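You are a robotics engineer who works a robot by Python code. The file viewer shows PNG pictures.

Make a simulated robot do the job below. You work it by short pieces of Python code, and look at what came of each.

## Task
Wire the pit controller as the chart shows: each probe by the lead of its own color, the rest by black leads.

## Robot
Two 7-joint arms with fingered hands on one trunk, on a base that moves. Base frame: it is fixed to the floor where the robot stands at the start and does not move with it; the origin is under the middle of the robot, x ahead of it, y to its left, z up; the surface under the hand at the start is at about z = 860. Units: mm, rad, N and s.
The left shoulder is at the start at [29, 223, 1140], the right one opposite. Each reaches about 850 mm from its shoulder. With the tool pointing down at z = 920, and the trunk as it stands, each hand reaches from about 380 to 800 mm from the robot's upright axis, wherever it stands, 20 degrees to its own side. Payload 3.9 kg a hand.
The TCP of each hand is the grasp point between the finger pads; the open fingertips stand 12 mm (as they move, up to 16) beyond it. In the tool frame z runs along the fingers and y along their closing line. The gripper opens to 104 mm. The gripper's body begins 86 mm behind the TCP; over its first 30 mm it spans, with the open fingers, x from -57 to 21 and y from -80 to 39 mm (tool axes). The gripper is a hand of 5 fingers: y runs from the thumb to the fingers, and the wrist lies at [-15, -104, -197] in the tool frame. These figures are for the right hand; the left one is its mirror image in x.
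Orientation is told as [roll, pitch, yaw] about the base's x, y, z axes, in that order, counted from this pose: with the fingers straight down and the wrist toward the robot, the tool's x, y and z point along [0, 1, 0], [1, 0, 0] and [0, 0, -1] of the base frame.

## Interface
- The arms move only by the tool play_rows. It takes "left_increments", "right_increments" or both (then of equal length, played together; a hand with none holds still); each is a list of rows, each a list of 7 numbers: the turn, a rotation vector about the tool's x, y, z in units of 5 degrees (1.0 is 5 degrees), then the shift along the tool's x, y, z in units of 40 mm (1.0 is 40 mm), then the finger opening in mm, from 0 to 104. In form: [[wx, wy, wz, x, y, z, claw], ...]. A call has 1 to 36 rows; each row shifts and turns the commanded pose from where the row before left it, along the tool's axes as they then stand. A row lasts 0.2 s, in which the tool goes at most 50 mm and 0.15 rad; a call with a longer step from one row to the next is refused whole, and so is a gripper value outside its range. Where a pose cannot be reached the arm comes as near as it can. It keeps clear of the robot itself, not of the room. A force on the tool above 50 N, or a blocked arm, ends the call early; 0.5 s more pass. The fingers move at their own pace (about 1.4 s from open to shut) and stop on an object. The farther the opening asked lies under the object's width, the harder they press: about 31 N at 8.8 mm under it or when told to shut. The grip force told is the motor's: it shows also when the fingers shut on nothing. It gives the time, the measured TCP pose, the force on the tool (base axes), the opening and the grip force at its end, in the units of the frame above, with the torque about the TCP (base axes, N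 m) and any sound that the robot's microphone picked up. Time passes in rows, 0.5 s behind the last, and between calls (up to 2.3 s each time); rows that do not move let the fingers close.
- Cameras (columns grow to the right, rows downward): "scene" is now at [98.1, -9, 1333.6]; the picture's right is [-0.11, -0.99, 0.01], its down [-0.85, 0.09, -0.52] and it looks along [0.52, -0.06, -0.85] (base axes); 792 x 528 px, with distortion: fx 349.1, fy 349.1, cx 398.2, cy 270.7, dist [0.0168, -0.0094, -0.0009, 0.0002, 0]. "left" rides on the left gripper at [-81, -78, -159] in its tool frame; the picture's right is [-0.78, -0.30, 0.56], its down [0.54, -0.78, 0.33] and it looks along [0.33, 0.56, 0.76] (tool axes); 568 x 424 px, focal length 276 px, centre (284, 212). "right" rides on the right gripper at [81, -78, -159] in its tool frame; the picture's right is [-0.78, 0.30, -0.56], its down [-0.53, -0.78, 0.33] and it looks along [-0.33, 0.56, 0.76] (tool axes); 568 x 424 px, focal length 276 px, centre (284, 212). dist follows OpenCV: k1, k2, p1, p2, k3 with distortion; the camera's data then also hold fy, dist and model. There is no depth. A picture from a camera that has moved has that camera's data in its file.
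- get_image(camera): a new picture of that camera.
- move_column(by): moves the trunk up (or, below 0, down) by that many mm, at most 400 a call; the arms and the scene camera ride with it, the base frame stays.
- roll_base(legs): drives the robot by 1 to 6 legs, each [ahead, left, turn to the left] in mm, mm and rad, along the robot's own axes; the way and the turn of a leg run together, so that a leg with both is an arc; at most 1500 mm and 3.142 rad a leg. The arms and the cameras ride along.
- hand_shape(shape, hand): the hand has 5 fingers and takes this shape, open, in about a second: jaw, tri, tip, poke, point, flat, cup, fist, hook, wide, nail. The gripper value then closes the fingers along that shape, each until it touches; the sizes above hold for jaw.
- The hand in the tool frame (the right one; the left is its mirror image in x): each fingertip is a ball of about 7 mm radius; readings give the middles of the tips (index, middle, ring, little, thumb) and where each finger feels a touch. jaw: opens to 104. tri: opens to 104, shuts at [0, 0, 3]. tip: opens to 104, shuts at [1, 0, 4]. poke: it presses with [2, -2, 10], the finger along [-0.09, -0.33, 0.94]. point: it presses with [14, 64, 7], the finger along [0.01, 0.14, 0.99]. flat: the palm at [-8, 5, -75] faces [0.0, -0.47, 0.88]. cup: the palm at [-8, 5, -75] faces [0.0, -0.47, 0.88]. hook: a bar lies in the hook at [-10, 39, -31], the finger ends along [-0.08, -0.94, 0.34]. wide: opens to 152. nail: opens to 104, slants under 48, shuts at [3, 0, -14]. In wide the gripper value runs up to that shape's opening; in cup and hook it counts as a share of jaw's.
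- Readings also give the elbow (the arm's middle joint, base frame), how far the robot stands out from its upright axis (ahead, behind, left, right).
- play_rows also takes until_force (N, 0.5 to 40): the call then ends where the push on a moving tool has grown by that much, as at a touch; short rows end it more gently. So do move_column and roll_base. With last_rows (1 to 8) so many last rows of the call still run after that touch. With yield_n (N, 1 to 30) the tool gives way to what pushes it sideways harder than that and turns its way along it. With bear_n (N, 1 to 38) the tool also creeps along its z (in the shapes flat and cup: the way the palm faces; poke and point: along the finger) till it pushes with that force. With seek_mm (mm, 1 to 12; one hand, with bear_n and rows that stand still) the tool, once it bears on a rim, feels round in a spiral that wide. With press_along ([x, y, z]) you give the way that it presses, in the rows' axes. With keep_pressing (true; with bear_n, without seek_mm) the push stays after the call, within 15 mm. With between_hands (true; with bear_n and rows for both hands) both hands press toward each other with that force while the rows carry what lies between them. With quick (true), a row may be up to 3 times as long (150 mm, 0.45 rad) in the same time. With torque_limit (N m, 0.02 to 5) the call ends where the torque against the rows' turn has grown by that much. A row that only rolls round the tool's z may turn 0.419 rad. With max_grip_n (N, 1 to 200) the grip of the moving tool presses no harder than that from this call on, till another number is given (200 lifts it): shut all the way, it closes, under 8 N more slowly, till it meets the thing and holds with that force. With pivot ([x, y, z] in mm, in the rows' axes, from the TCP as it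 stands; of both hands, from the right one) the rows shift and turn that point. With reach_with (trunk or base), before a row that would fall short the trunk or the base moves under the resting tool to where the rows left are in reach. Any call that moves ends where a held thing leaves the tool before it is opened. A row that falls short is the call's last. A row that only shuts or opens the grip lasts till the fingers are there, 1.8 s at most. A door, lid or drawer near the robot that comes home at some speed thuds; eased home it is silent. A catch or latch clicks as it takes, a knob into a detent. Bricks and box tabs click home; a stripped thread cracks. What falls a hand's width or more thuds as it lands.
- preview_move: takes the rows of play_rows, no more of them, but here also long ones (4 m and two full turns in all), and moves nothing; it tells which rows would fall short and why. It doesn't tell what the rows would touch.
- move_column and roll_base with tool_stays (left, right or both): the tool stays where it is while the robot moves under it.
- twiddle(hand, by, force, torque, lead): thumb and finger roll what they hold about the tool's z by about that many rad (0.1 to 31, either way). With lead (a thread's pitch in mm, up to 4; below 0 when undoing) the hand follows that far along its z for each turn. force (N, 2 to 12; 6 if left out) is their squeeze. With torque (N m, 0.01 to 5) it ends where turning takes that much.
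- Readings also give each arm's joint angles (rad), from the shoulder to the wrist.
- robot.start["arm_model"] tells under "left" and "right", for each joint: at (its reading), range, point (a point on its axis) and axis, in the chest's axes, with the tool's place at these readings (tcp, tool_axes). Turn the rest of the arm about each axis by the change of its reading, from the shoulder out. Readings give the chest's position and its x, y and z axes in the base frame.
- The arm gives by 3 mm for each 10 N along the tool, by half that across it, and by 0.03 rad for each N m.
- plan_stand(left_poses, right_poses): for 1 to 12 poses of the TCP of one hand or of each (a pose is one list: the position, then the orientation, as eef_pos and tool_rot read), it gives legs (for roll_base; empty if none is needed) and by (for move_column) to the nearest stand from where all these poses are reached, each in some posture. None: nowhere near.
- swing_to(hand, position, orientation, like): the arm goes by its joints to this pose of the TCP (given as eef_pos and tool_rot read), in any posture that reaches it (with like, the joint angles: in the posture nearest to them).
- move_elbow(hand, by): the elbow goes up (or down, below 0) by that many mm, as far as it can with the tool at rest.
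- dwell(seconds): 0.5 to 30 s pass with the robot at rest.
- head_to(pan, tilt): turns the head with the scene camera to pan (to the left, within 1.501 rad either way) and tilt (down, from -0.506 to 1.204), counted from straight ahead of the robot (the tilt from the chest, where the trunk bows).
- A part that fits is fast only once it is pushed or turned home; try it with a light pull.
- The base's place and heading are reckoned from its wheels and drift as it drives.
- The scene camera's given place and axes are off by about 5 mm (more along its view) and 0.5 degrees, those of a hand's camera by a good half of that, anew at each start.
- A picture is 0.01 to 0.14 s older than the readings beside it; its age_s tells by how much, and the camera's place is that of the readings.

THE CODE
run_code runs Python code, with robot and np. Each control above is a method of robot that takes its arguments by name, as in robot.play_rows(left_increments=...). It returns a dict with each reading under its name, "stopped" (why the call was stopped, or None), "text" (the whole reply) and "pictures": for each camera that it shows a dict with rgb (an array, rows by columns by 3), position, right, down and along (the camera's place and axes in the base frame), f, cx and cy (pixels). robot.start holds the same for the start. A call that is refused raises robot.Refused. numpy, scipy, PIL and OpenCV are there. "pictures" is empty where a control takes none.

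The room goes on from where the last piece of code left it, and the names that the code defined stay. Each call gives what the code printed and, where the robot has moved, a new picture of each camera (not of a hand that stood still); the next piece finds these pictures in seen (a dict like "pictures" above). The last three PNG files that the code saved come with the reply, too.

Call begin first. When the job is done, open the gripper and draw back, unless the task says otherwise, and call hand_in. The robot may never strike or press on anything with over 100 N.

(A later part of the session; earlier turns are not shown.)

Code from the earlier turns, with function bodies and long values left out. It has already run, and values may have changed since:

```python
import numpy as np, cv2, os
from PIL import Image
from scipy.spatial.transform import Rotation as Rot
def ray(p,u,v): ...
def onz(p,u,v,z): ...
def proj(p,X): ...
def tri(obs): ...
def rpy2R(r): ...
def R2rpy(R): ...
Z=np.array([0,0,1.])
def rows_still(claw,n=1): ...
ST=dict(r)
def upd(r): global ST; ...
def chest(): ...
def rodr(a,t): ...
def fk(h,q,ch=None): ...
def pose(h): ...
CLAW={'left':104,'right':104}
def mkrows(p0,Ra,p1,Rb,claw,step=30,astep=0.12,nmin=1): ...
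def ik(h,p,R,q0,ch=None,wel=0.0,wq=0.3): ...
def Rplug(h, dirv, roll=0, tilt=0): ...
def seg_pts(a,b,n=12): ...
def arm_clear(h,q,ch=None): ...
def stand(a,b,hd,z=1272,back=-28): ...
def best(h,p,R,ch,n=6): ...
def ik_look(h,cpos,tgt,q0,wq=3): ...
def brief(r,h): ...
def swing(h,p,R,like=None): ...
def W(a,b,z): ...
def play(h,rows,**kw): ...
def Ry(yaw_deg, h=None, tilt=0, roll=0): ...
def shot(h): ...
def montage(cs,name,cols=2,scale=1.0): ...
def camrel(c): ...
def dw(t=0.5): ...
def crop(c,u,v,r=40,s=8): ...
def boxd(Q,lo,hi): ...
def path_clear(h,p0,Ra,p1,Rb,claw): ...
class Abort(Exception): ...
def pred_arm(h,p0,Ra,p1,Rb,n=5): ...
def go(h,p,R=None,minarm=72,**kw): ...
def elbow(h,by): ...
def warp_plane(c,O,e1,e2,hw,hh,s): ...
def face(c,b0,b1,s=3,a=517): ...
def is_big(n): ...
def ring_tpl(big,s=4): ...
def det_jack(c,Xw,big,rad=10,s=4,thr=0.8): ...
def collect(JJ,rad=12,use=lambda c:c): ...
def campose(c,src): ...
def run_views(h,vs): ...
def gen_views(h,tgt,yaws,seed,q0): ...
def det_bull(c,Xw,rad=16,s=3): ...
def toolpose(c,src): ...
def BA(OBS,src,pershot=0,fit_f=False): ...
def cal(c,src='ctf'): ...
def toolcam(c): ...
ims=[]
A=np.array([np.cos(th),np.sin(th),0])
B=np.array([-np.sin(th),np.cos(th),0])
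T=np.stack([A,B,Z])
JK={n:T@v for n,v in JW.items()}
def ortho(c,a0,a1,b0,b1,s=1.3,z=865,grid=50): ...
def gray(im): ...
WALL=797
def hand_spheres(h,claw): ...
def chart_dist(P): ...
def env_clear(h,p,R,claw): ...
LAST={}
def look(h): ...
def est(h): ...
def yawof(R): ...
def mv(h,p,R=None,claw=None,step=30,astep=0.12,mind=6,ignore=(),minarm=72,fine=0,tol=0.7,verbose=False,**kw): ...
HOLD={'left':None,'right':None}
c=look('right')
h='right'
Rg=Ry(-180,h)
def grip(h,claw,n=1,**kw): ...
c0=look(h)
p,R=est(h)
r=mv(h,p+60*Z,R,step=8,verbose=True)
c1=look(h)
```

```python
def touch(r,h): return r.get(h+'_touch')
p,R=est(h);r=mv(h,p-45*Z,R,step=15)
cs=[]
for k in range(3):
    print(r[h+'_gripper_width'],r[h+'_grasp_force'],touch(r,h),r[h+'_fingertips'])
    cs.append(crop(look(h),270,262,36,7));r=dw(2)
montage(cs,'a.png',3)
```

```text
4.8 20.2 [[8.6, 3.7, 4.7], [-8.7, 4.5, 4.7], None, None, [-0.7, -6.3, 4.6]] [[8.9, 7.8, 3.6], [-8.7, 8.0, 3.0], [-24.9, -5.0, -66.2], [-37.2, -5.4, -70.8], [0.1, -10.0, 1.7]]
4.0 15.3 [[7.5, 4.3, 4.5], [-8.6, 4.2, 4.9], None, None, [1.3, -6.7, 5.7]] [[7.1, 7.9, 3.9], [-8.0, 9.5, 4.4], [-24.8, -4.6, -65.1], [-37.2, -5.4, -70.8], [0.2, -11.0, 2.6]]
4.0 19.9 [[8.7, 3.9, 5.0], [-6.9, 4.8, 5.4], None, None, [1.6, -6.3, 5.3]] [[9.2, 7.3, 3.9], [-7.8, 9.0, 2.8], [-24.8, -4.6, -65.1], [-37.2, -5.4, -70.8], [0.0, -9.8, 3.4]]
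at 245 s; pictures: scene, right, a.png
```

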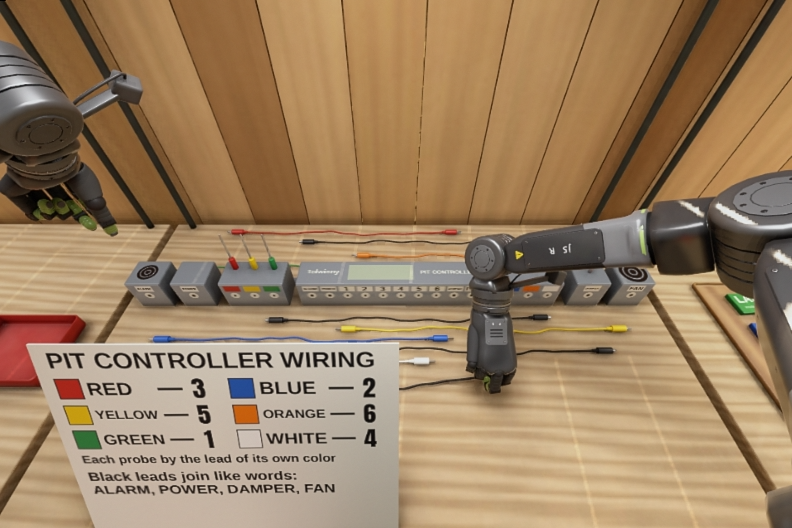

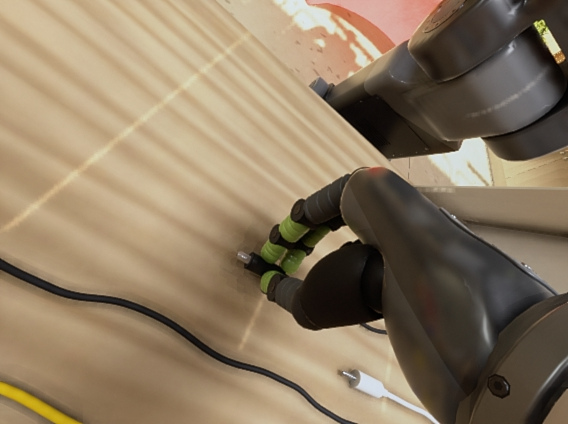

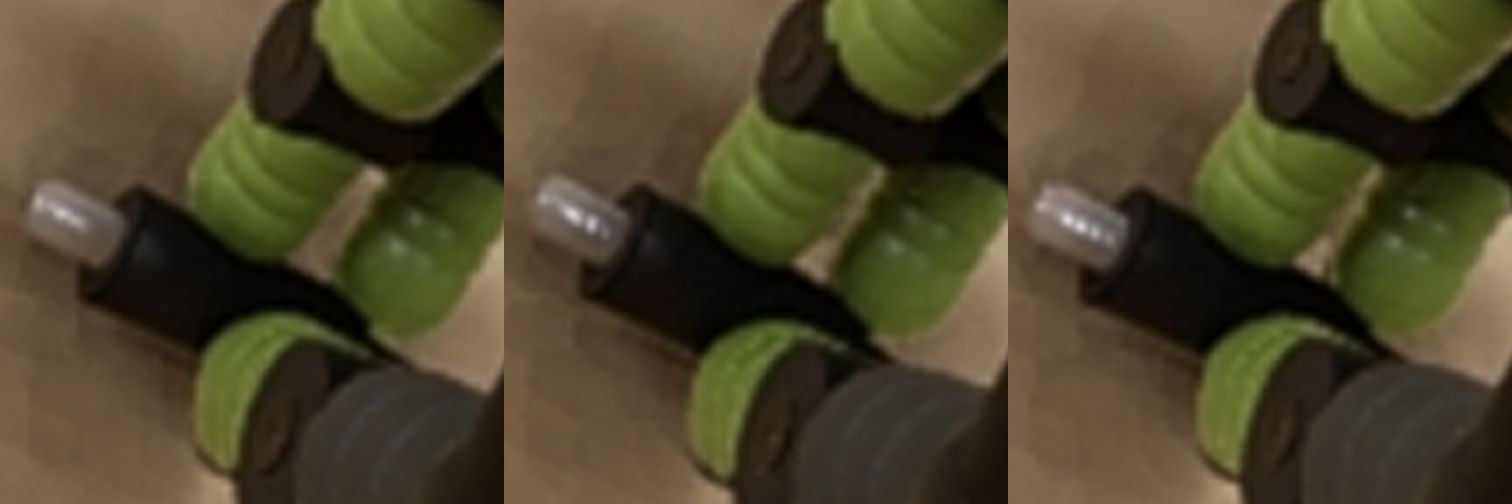

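```python
sc=shot('scene')
print([T@onz(sc,u,v,865) for u,v in [(692,284),(790,418)]])
p,R=est(h)
r=mv(h,W(335,-150,920),Ry(-185,h),step=20)
r=mv(h,W(290,-350,920),Ry(-195,h),step=20)
r=mv(h,W(170,-560,920),Ry(-205,h),step=20,verbose=True)
```

```text
[array([ 563.26, -554.36,  865.  ]), array([ 269.64, -557.03,  865.  ])]
stop None | T [ 171.84 -560.05  920.6 ] rpy [-0.002, -0.001, 2.373] F [ 0.39 -0.5  -0.2 ] w 5.9 g 14.1 q [1.564, 1.473, -2.166, 1.04, -1.297, 1.702, -0.091]
  >> ['right_touch: [[9.4, 5.1, 5.2], [-7.2, 6.4, 7.5], -, -, [2.3, -4.5, 5.3]]']
   err [1.8  0.64 0.83] [ 0.11 -0.05  0.4 ] clear 376
at 254 s; pictures: scene, right
```

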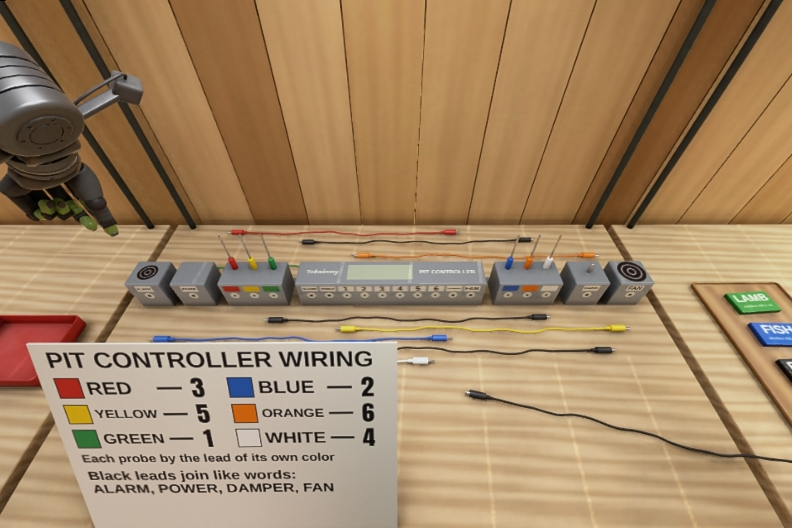

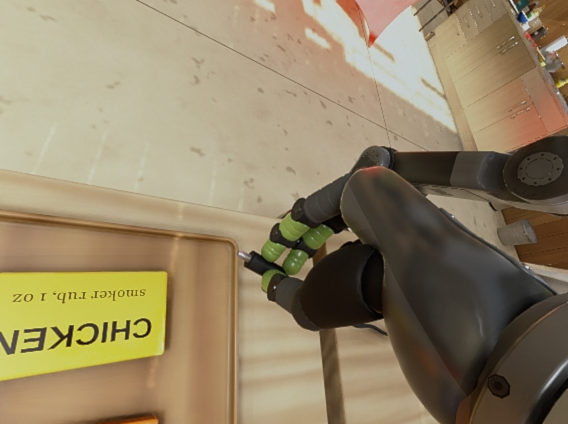

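```python
from scipy.optimize import minimize
from scipy.ndimage import map_coordinates,gaussian_filter
PL=28.;PR=6.
def score(rgb,col):
    f=rgb.astype(np.float32);R_,G_,B_=f[...,0],f[...,1],f[...,2];s=f.sum(2)+30
    if col=='black': return np.clip((120-f.mean(2))/80,-0.3,1.1)
    if col=='blue': return np.clip(((B_-R_)/s+0.1)/0.4,-.2,1.1)
    if col=='red': return np.clip(((R_-G_)/s-0.07)/0.35,-.2,1.1)
    if col=='green': return np.clip(((G_-R_)/s+0.03)/0.3,-.2,1.1)
    if col=='yellow': return np.clip(((G_-B_)/s-0.09)/0.22,-.3,1.1)
    if col=='orange': return np.clip(((R_-B_)/s-0.17)/0.3,-.3,1.1)
    if col=='white': return np.clip((B_-R_*0.5-35)/70,-.3,1.1)
def finger_mask(c,pad=1.2):
    t=toolcam(c);tp=c['tips'];sg=1 if c['hand']=='right' else -1;M=np.zeros(c['rgb'].shape[:2],np.uint8)
    chains=[[(tp[0],7),(tp[0]+[0,15,-8],7.5),(tp[0]+[2*sg,29,-32],9)],[(tp[4],7.5),(tp[4]+[0,-11,-20],10.5),(tp[4]+[0,-22,-53],14),(np.array([0,-32,-80.]),20)]]
    if tp[1][2]>-20: chains.append([(tp[1],7),(tp[1]+[0,15,-8],7.5),(tp[1]+[0,29,-32],9)])
    for ch in chains:
        for (a,ra),(b,rb) in zip(ch[:-1],ch[1:]):
            for k in np.linspace(0,1,8):
                X=a+(b-a)*k;uv=proj(t,X);d=(X-t['position'])@t['along']
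                cv2.circle(M,(int(uv[0]*8),int(uv[1]*8)),int(((ra+(rb-ra)*k)*276.3/d+pad)*8),1,-1,shift=3)
    return M
def contour(c,C,u,part=(-14,14)):
    # silhouette samples of the body: two sides and both end arcs; returns pixels and outward normals
    v=c['position']-C;v/=np.linalg.norm(v);e1=np.cross(u,v);e1/=np.linalg.norm(e1);e2=np.cross(e1,u)
    ss=np.linspace(-13,13,22);P=[];Q=[]
    for sg in (1,-1):
        P.append(C+ss[:,None]*u+sg*PR*e1);Q.append(P[-1]+sg*e1)
    an=np.linspace(-1.25,1.25,12)
    for sg in (1,-1):
        vv=c['position']-(C+sg*14*u);k=-1 if sg*(vv@u)>0 else 1
        P.append(C+sg*14*u+PR*(np.sin(an)[:,None]*e1+k*np.cos(an)[:,None]*e2));Q.append(P[-1]+sg*u+0.7*np.sin(an)[:,None]**3*e1)
    P=proj(c,np.vstack(P));N=proj(c,np.vstack(Q))-P;N/=np.linalg.norm(N,axis=1)[:,None]
    w=np.r_[np.ones(44),np.where(abs(an)<0.45,0.4,1),np.where(abs(an)<0.65,0.0,1)]
    return P,N,w
def fit_plug(views,C0,u0,col,Fr,sp,sa,coarse=(2.5,1.3,0.6),up=None,wp=0.004):
    # Fr: columns = axes of the position prior; sp: sigmas; sa: sigmas (deg) of yaw,pitch
    up=np.array([0,0,1.]) if up is None else up
    s1=np.cross(up,u0);s1/=np.linalg.norm(s1);s2=np.cross(u0,s1)
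    sig=np.r_[sp,sa].astype(float);free=sig>0
    def unpack(y):
        x=np.zeros(5);x[free]=y;u=u0+np.radians(x[3]*3)*s1+np.radians(x[4]*3)*s2
        return C0+Fr@x[:3],u/np.linalg.norm(u),x*np.array([1,1,1,3,3])
    S=[score(c['rgb'],col) for c in views];M=[finger_mask(c) if 'tips' in c else np.zeros(c['rgb'].shape[:2]) for c in views]
    y=np.zeros(free.sum())
    for bl in coarse:
        G=[gaussian_filter(s,bl*0.8) for s in S];C,u,_=unpack(y);Wt=[]
        for c,m in zip(views,M):
            P,N,w=contour(c,C,u);Wt.append(w*(map_coordinates(m.astype(float),P[:,::-1].T,order=0,cval=1)<.5))
        def f(y,pri=True):
            C,u,x=unpack(y);e=0
            for c,g,w in zip(views,G,Wt):
                P,N,_=contour(c,C,u);o=max(bl,0.9)
                e+=(w*(map_coordinates(g,(P-o*N)[:,::-1].T,order=1)-map_coordinates(g,(P+o*N)[:,::-1].T,order=1))).sum()/max(w.sum(),5)
            return -e+pri*wp*((x[free]/sig[free])**2).sum()
        y=minimize(f,y,method='Nelder-Mead',options=dict(initial_simplex=np.vstack([y,y+np.eye(len(y))*bl*0.7]),xatol=0.02,fatol=1e-5,maxiter=600)).x
    C,u,x=unpack(y);return C,u,-f(y,False)/len(views)
def draw_plug(c,C,u,col,r=36,s=7):
    uv=proj(c,C);im=crop(c,uv[0],uv[1],r,s).copy();P,N,w=contour(c,C,u);tf=lambda p:tuple(int(round(v)) for v in (p-uv+r)*s+(s-1)/2)
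    cl=(255,0,255) if col!='red' else (0,255,255)
    for p in P: cv2.circle(im,tf(p),1,cl,-1)
    for k in (14,14+pinlen(col)): cv2.drawMarker(im,tf(proj(c,C+k*u)),cl,cv2.MARKER_CROSS,9,1)
    return im
def pinlen(col): return 10. if col=='black' else 14.
def inhand(h,col,x0=5.,c=None):
    c=c or look(h);t=toolcam(c);sg=1 if h=='right' else -1
    tc=[x for x in (ST.get(h+'_touch') or []) if x is not None]
    C,u,q=fit_plug([t],np.array([sg*x0,-0.3,5.3]),np.array([sg,0,0.]),col,np.eye(3),[6,1.5,0.7],[2.5,4],up=np.array([0,0,-1.]))
    tip=C+u*(14+pinlen(col))
    print('inhand C',C,'yaw %.1f pitch(up) %.1f'%(np.degrees(np.arcsin(u[1])),np.degrees(np.arcsin(-u[2]))),'tip',tip,'q %.2f'%q)
    return C,u,draw_plug(t,C,u,col)
r=mv(h,W(300,-440,930),Ry(-140,h),step=20)
r=mv(h,W(440,-386,906),Ry(-90,h),step=20,verbose=True)
ims=[]
for cc in (c0,c1,None):
    C,u,im=inhand(h,'black',c=cc);ims.append(im)
montage(ims,'a.png',3)
```

```text
stop stopped in row 10 (right hand): the held thing left the tool; the commanded pose is now the measured one | T [ 301.49 -441.04  929.1 ] rpy [-0.003, 0.0, -2.791] F [ 0.89 -0.43 -0.1 ] w 0.0 g 13.6 q [1.613, 1.297, -2.091, 1.613, -1.81, 1.696, -0.344]
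  >> ['stopped in row 10 (right hand): the held thing left the tool; the commanded pose is now the measured one']
Traceback (most recent call last):
  File "code37", line 73, in <module>
    r=mv(h,W(300,-440,930),Ry(-140,h),step=20)
  File "code32", line 53, in mv
    raise Abort('stopped: '+str(r['stopped']))
Abort: stopped: stopped in row 10 (right hand): the held thing left the tool; the commanded pose is now the measured one
at 257 s; pictures: scene, right
```

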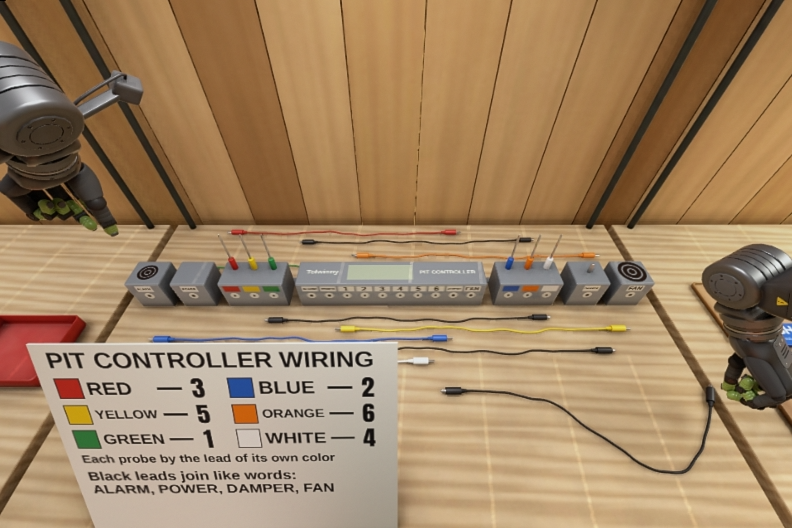

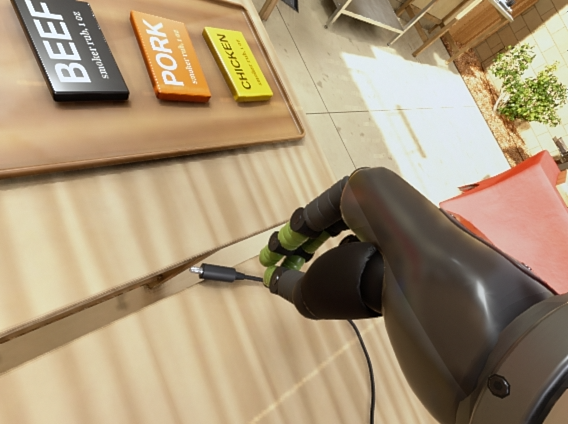

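```python
HOLD[h]=None
def fit_lying(h,col,a,b,ang,c=None,zs=0,ps=0,z=866):
    # ang: pin direction in the table frame, deg from +a toward +b
    cs=c or [look(h)];u0=np.cos(np.radians(ang))*A+np.sin(np.radians(ang))*B
    best=None
    for da,db in [(0,0),(4,0),(-4,0),(0,4),(0,-4)]:
        o=fit_plug(cs,W(a+da,b+db,z),u0,col,T.T,[15,15,zs],[25,ps],coarse=(3.5,2,1.1,0.6))
        if best is None or o[2]>best[2]:best=o
    C,u,q=best;t=T@u
    print('plug',T@C,'ang %.1f pitch %.1f q %.2f'%(np.degrees(np.arctan2(t[1],t[0])),np.degrees(np.arcsin(t[2])),q))
    return C,u,[draw_plug(c_,C,u,col) for c_ in cs]
r=grip(h,24,2);c=look(h)
a_,b_=T@onz(c,218,273,866),T@onz(c,194,269,866);print(a_,b_)
C,u,ims=fit_lying(h,'black',a_[0],a_[1],np.degrees(np.arctan2(*(b_-a_)[1::-1])))
for cc in (c0,c1):
    ims.append(inhand(h,'black',c=cc)[2])
montage(ims,'a.png',3)
Image.fromarray(ortho(c,240,400,-520,-360,4,860,10)).save('b.png')
```

```text
[ 315.21 -455.62  866.  ] [ 332.26 -466.45  866.  ]
plug [ 315.7  -456.08  866.  ] ang -31.4 pitch 0.0 q 0.75
inhand C [ 5.69 -1.12  5.31] yaw -0.2 pitch(up) -1.2 tip [29.68 -1.22  5.79] q 0.11
inhand C [ 6.23 -2.34  5.59] yaw -2.5 pitch(up) -0.7 tip [30.21 -3.4   5.89] q 0.96
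at 258 s; pictures: scene, right, a.png, b.png
```

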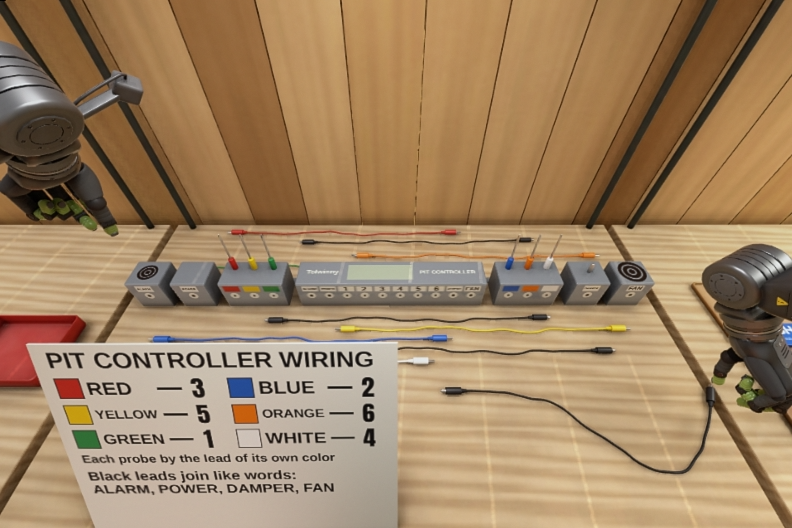

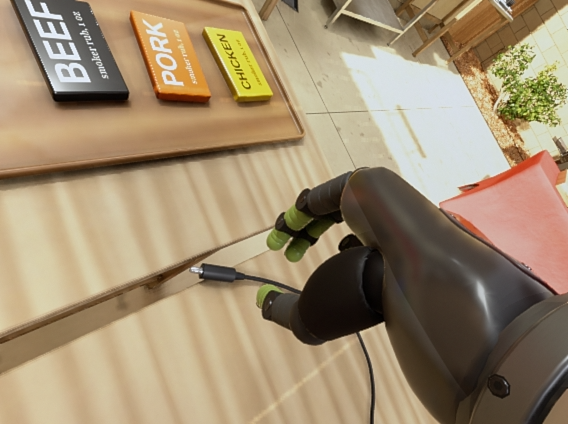

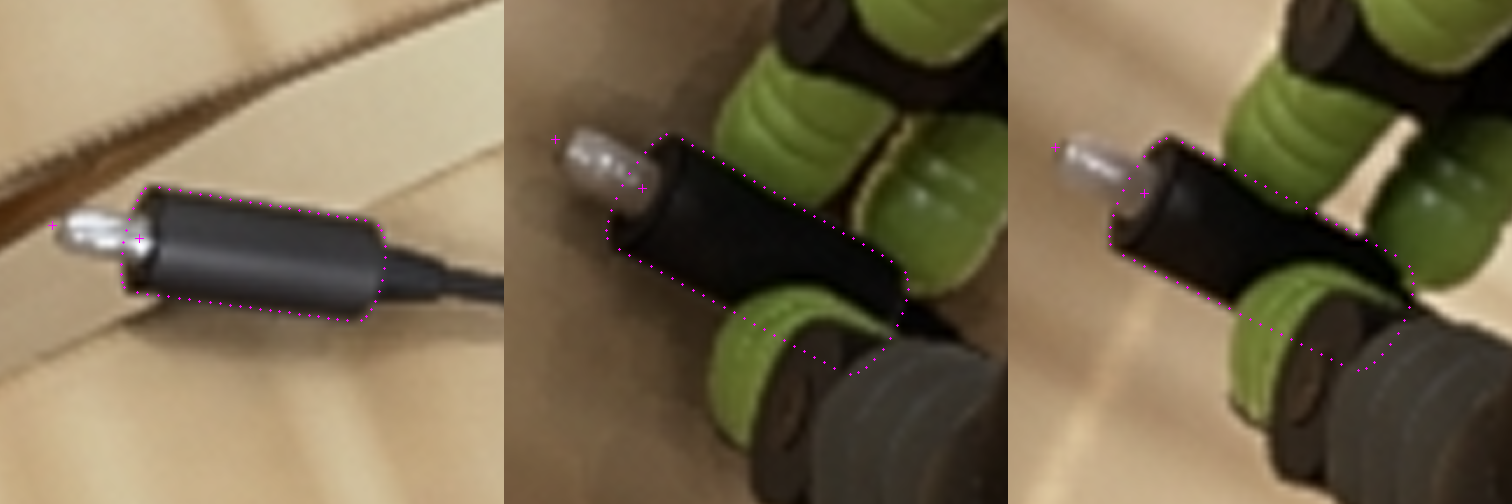

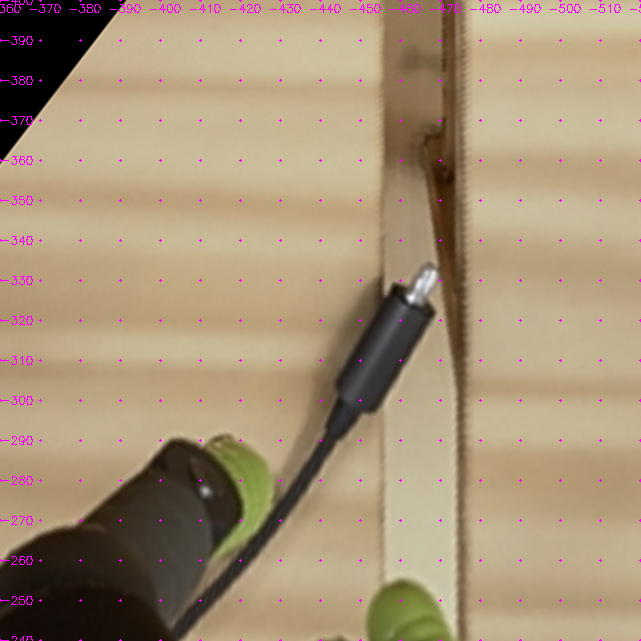

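```python
def shape(h,s):
    r=upd(robot.hand_shape(shape=s,hand=h));CLAW[h]=100;return r
def Rpin(h,u,tilt=0,roll=0):
    t=T@u;ang=np.degrees(np.arctan2(t[1],t[0]))
    return Ry(ang-90 if h=='right' else ang+90,h,tilt,roll)
def rep(r,h,tag=''):
    print(tag,'z %.1f'%r[h+'_eef_pos'][2],'w',r[h+'_gripper_width'],'g',r[h+'_grasp_force'],'F',T@np.array(r.get(h+'_mean force') or r[h+'_ft_force']),'tips',[r[h+'_fingertips'][i] for i in (0,1,4)],'touch',touch(r,h),r['stopped'] or '')
p,R=est(h);r=mv(h,p+30*Z,R)
shape(h,'tip');grip(h,24)
Rg=Rpin(h,u);pg=C-2*u;pg[2]=882
r=mv(h,pg+20*Z,Rg);r=mv(h,pg,Rg,fine=2,step=10)
c=look(h);ims=[crop(c,270,262,36,7)]
r=play(h,rows_still(24,8),bear_n=4);rep(r,h,'bear')
ims.append(crop(look(h),270,262,36,7))
CLAW[h]=0;r=play(h,rows_still(0,3),bear_n=4,max_grip_n=8);rep(r,h,'shut')
ims.append(crop(look(h),270,262,36,7))
HOLD[h]=True
p,R=est(h);r=mv(h,p+15*Z,R,step=6);rep(r,h,'lift')
ims.append(crop(look(h),270,262,36,7))
montage(ims,'a.png',4,0.8)
```

```text
bear z 873.3 w 25.1 g 0.1 F [0.15 0.19 0.7 ] tips [[1.0, 19.2, 4.2], [-8.9, -2.6, -46.3], [0.1, -18.5, 2.5]] touch [None, None, None, None, [3.8, -21.6, 12.0]] 
shut z 873.4 w 8.7 g 8.3 F [0.49 0.43 3.37] tips [[-0.1, 9.4, 3.5], [-8.9, -2.6, -55.3], [1.0, -12.9, 2.6]] touch [[1.3, 5.2, 3.9], None, None, None, [1.6, -10.1, 5.2]] 
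lift z 886.2 w 8.0 g 8.3 F [-0.16 -0.16 -0.1 ] tips [[-0.1, 9.4, 3.5], [-9.2, -1.9, -58.6], [1.0, -12.9, 2.6]] touch [[1.0, 6.0, 4.2], None, None, None, [-0.1, -7.0, 3.1]]
at 270 s; pictures: scene, right, a.png
```

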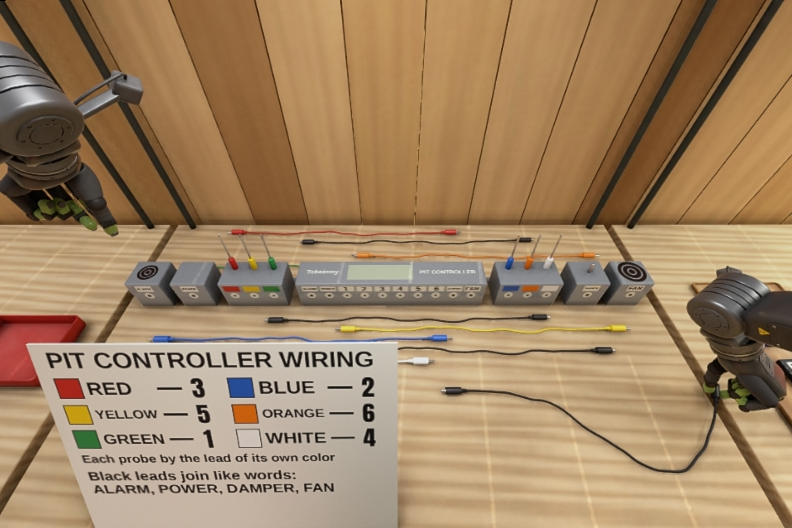

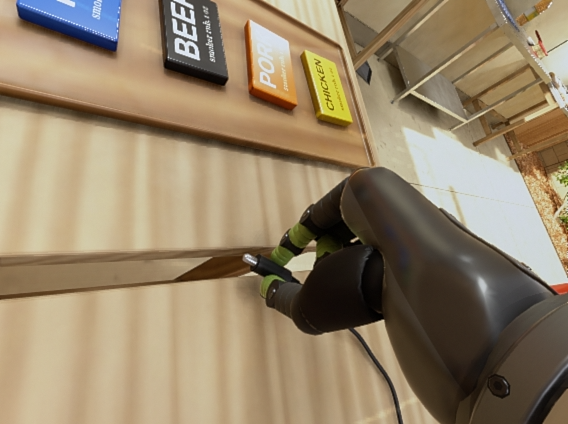

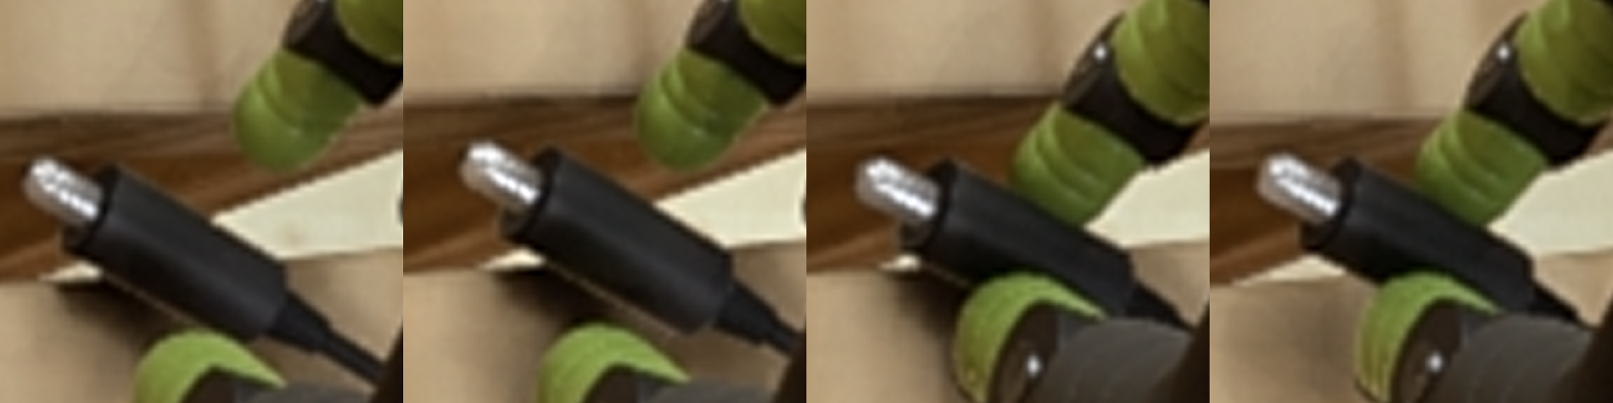

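```python
PL=27.5
def inhand(h,col,x0=2.,c=None,z0=None,pit0=0):
    c=c or look(h);t=toolcam(c);sg=1 if h=='right' else -1
    tp=c['tips'];y0=(tp[0][1]+tp[4][1])/2+0.5
    z0=4.3 if z0 is None else z0
    u0=np.array([sg*np.cos(np.radians(pit0)),0,-np.sin(np.radians(pit0))])
    C,u,q=fit_plug([t],np.array([0,y0,z0])+x0*u0,u0,col,np.eye(3),[6,1.,0.8],[4,5],up=np.array([0,0,-1.]))
    tip=C+u*(14+pinlen(col))
    print('inhand C',C,'yaw %.1f pitch(up) %.1f'%(np.degrees(np.arcsin(u[1])),np.degrees(np.arcsin(-u[2]))),'tip',tip,'q %.2f'%q)
    return C,u,draw_plug(t,C,u,col)
def score(rgb,col):
    f=rgb.astype(np.float32);R_,G_,B_=f[...,0],f[...,1],f[...,2];s=f.sum(2)+30
    if col=='black': return np.clip((120-R_)/160,-0.15,0.7)+np.clip((0.15-(R_-B_)/s)/0.3,-.1,.5)
    if col=='blue': return np.clip(((B_-R_)/s+0.1)/0.4,-.2,1.1)
    if col=='red': return np.clip(((R_-G_)/s-0.07)/0.35,-.2,1.1)
    if col=='green': return np.clip(((G_-R_)/s+0.03)/0.3,-.2,1.1)
    if col=='yellow': return np.clip(((G_-B_)/s-0.09)/0.22,-.3,1.1)
    if col=='orange': return np.clip(((R_-B_)/s-0.17)/0.3,-.3,1.1)
    if col=='white': return np.clip((B_-R_*0.5-35)/70,-.3,1.1)
ims=[inhand(h,'black')[2]]
for p,yw in [(W(330,-410,890),-110),(W(390,-395,904),-90),(W(450,-386,904),-90)]:
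    r=mv(h,p,Ry(yw,h),step=12,astep=0.08);rep(r,h);ims.append(inhand(h,'black')[2])
montage(ims,'a.png',4,0.8)
```

```text
inhand C [ 2.51 -2.11  4.97] yaw -2.7 pitch(up) 3.4 tip [26.45 -3.26  3.56] q 0.33
 z 889.3 w 8.0 g 8.0 F [0.23 1.14 0.2 ] tips [[-0.1, 9.4, 3.5], [-9.2, -1.9, -58.6], [1.0, -12.9, 2.6]] touch [[0.2, 4.8, 4.2], None, None, None, [0.0, -6.5, 2.8]] 
inhand C [ 2.72 -2.16  4.77] yaw -3.1 pitch(up) 5.4 tip [26.57 -3.46  2.51] q 0.38
 z 904.1 w 8.0 g 8.1 F [-1.1  -0.49 -0.6 ] tips [[-0.1, 9.4, 3.5], [-9.2, -1.9, -58.6], [1.0, -12.9, 2.6]] touch [[1.4, 4.7, 4.2], None, None, None, [0.5, -6.9, 2.9]] 
inhand C [ 2.61 -1.9   4.92] yaw -3.1 pitch(up) 3.7 tip [26.52 -3.18  3.37] q 0.36
 z 902.5 w 8.0 g 8.4 F [0.03 0.22 0.2 ] tips [[-0.1, 9.4, 3.5], [-9.2, -1.9, -58.6], [1.0, -12.9, 2.6]] touch [[0.4, 5.0, 3.8], None, None, None, [-0.2, -8.3, 2.2]] 
inhand C [ 2.71 -1.93  4.85] yaw -3.2 pitch(up) 5.1 tip [26.57 -3.29  2.7 ] q 0.36
at 275 s; pictures: scene, right, a.png
```

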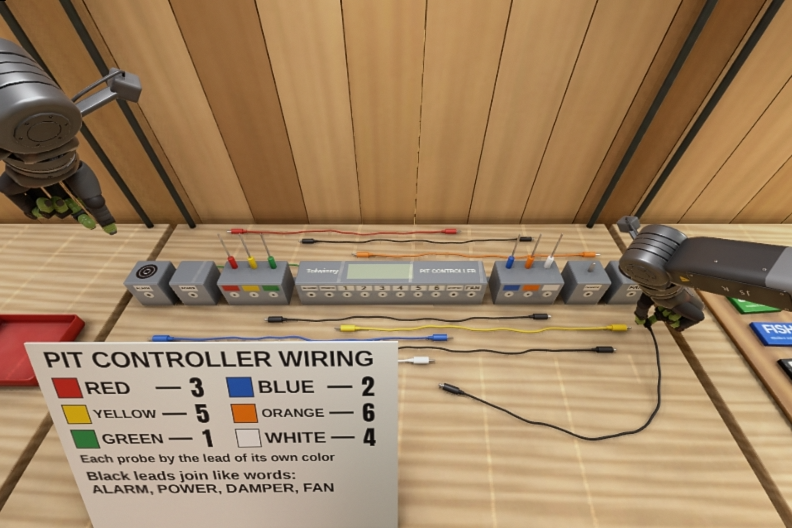

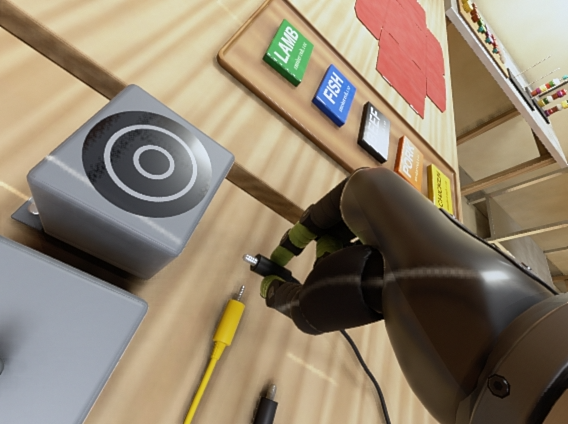

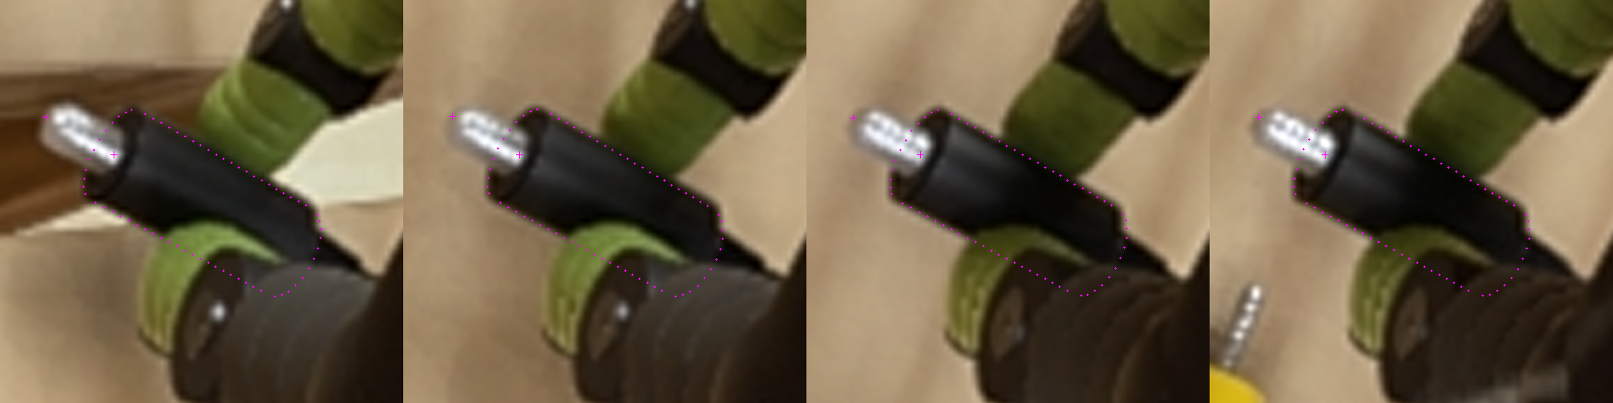

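```python
def align(h,u,roll=0):
    R=Ry(-90 if h=='right' else 90,h,0,roll);v=R@u;ax=np.cross(v,A);an=np.arcsin(np.linalg.norm(ax))
    return Rot.from_rotvec(ax/max(np.linalg.norm(ax),1e-9)*an).as_matrix()@R
def tipnow(h,C,u,col):
    p,R=est(h);return T@(p+R@(C+u*(14+pinlen(col))))
C,u,im=inhand(h,'black');col='black';jn='FAN'
Ri=align(h,u);tip=C+u*(14+pinlen(col))
r=mv(h,W(*JK[jn])-5*A-Ri@tip,Ri,fine=3,tol=0.5,step=12,mind=-2,verbose=True)
print(tipnow(h,C,u,col)-JK[jn])
p,R=est(h)
r=play(h,mkrows(p,R,p+16*A,R,0,step=1.0),until_force=2.5);rep(r,h)
print(tipnow(h,C,u,col)-JK[jn],r['text'].split('\n')[-2:])
c=look(h);Image.fromarray(crop(c,255,255,50,8)).save('a.png')
```

```text
inhand C [ 2.88 -2.07  4.61] yaw -3.7 pitch(up) 4.9 tip [26.75 -3.64  2.58] q 0.35
stop None | T [ 484.85 -386.96  904.2 ] rpy [-0.078, 0.0, -1.983] F [-1.05  0.58  0.6 ] w 8.0 g 8.1 q [1.515, 0.852, -2.058, 1.22, -1.977, 1.436, -1.014]
  >> ['right_touch: [[0.9, 5.1, 4.1], -, -, -, [0.8, -7.0, 3.0]]']
   err [-0.05  0.25 -0.29] [ 0.13 -0.36 -0.38] clear 374
[-5.01  0.08 -0.12]
 z 905.4 w 8.0 g 7.6 F [-1.3   0.07  0.9 ] tips [[-0.1, 9.4, 3.5], [-9.2, -1.9, -58.6], [1.0, -12.9, 2.6]] touch [[1.1, 5.7, 3.8], None, None, None, [0.2, -7.2, 3.1]] stopped in row 11 (right hand): the force on the tool changed by as much as was asked; the commanded pose now lies on the row's line, as far along as the tool got
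[2.51 0.64 0.85] ['head pan, tilt: [0.0, 0.85]', "stopped in row 11 (right hand): the force on the tool changed by as much as was asked; the commanded pose now lies on the row's line, as far along as the tool got"]
at 281 s; pictures: scene, right, a.png
```

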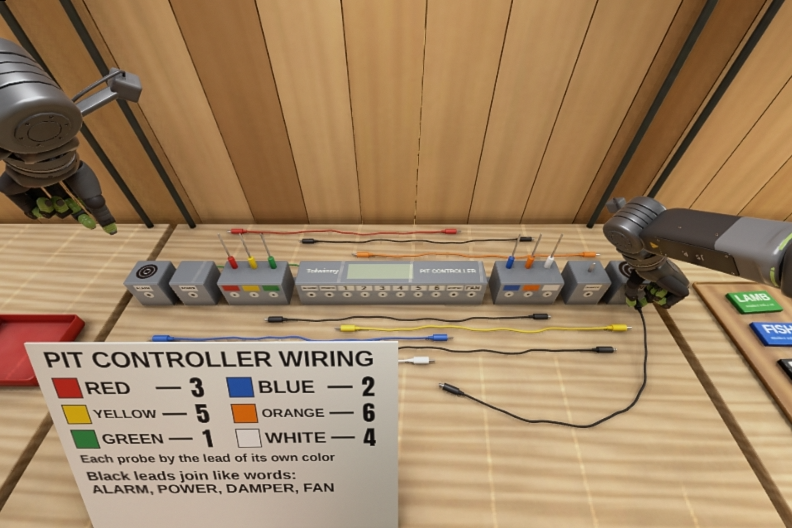

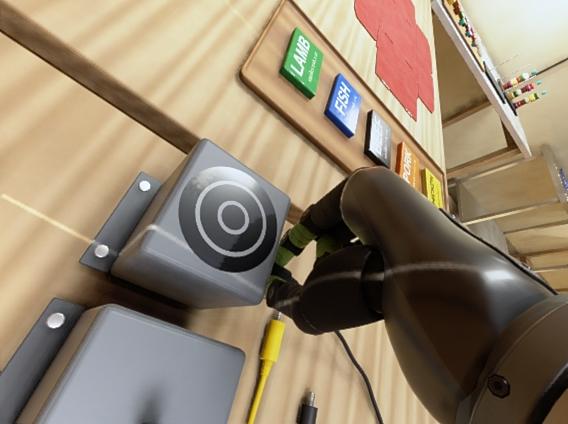

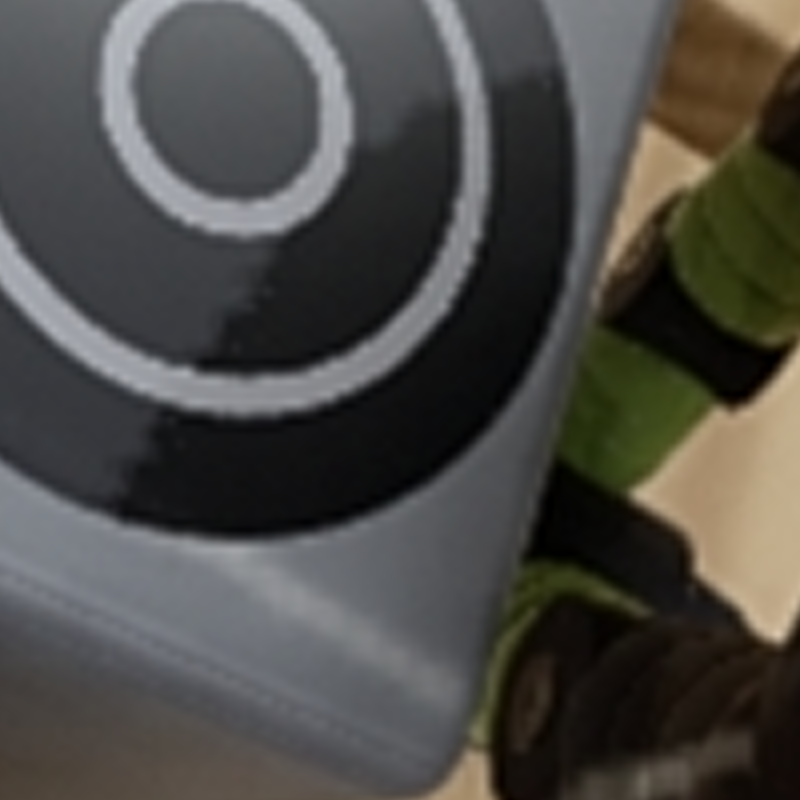

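```python
def Fm(r,h): return T@np.array(r.get(h+'_mean force') or r[h+'_ft_force'])
for k in range(4):
    p,R=est(h)
    r=play(h,mkrows(p,R,p+1.5*A,R,0,step=0.75)+rows_still(0,3),max_grip_n=12)
    print(tipnow(h,C,u,col)-JK[jn],'F',Fm(r,h),'w',r[h+'_gripper_width'],touch(r,h),r['stopped'],[l for l in r['text'].split('\n') if 'sound' in l or 'click' in l])
    if Fm(r,h)[0]<-7: break
c=look(h);sc=shot('scene');uv=proj(sc,W(*JK[jn]))
montage([crop(c,280,265,30,10),crop(sc,uv[0],uv[1],30,10)],'a.png')
```

```text
[ 3.46  0.44 -0.53] F [-3.    0.27  0.38] w 7.1 [[0.4, 4.7, 4.6], None, None, None, [-0.3, -6.9, 2.4]] None []
[3.63 0.55 1.15] F [-4.09  0.3   0.65] w 7.1 [[-0.5, 4.6, 3.8], None, None, None, [-0.3, -6.4, 2.8]] None []
[ 3.9  -0.08 -0.18] F [-5.11  0.94  1.04] w 6.9 [[0.5, 5.1, 4.0], None, None, None, [-0.2, -6.9, 3.4]] None []
[ 5.44 -1.47 -0.37] F [-5.99  0.9   1.02] w 6.8 [[0.1, 5.0, 4.0], None, None, None, [-0.1, -7.4, 3.4]] None []
at 286 s; pictures: scene, a.png
```

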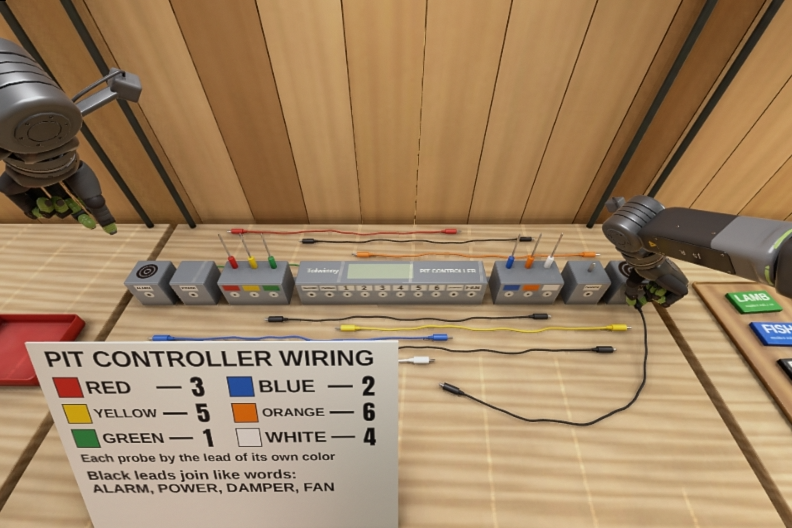

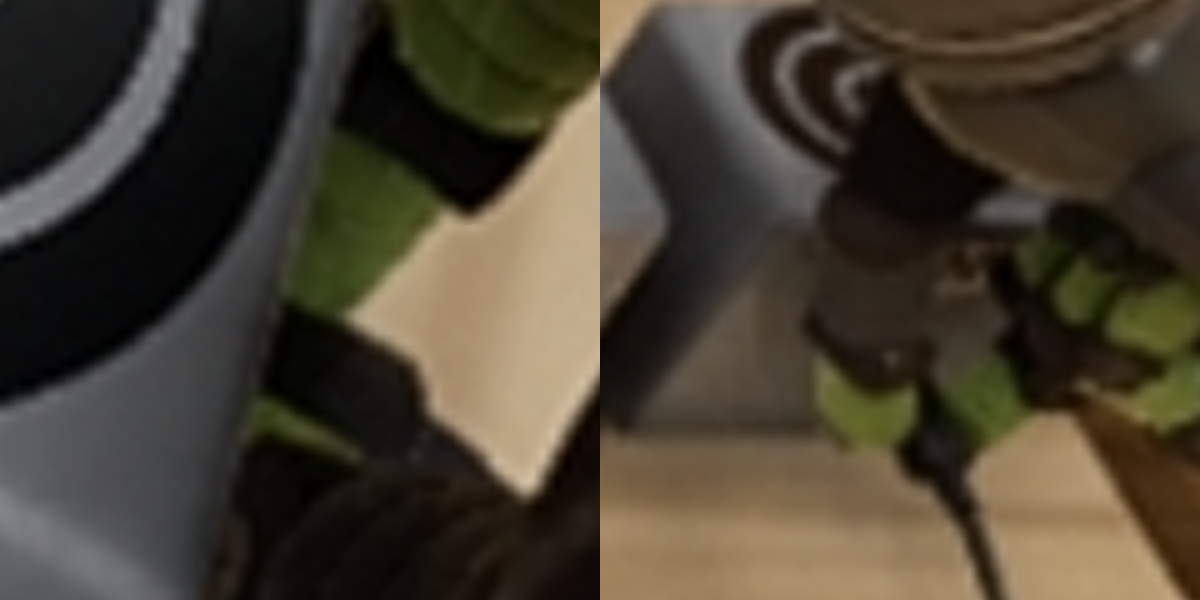

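```python
p,R=est(h)
for k in range(3):
    r=play(h,mkrows(p,R,p-3*A,R,0,step=1.0)+rows_still(0,3));print(tipnow(h,C,u,col)-JK[jn],'F',Fm(r,h),r[h+'_gripper_width'])
p,R=est(h);r=mv(h,p-30*A,R,step=10)
C,u,im=inhand(h,col);tip=C+u*(14+pinlen(col));Ri=align(h,u)
def probe(h,off,n=16,thr=2.5):
    r=mv(h,W(*JK[jn])-5*A+W(0,*off)-Ri@tip,Ri,fine=3,tol=0.5,step=12,mind=-2)
    p,R=est(h)
    r=play(h,mkrows(p,R,p+n*A,R,0,step=1.0),until_force=thr);r=dw(0.6)
    print(off,tipnow(h,C,u,col)-JK[jn],'F',Fm(r,h))
    p,R=est(h);r=play(h,mkrows(p,R,p-8*A,R,0,step=3))
probe(h,(13,0));probe(h,(6,0))
Image.fromarray(im).save('a.png')
```

```text
[ 5.13 -0.01 -0.44] F [-3.65  0.21  0.99] 6.8
[3.87 0.65 0.11] F [0.36 1.01 0.74] 6.8
[ 0.23 -1.85 -0.1 ] F [-0.61 -0.05 -0.03] 6.0
inhand C [ 3.23 -2.45  4.97] yaw -1.9 pitch(up) 3.8 tip [27.17 -3.26  3.37] q 0.35
(13, 0) [-1.33 12.16 -1.19] F [-2.04 -0.45  0.13]
(6, 0) [-0.62  5.32  0.46] F [-1.97  0.07  0.08]
at 308 s; pictures: scene, right, a.png
```

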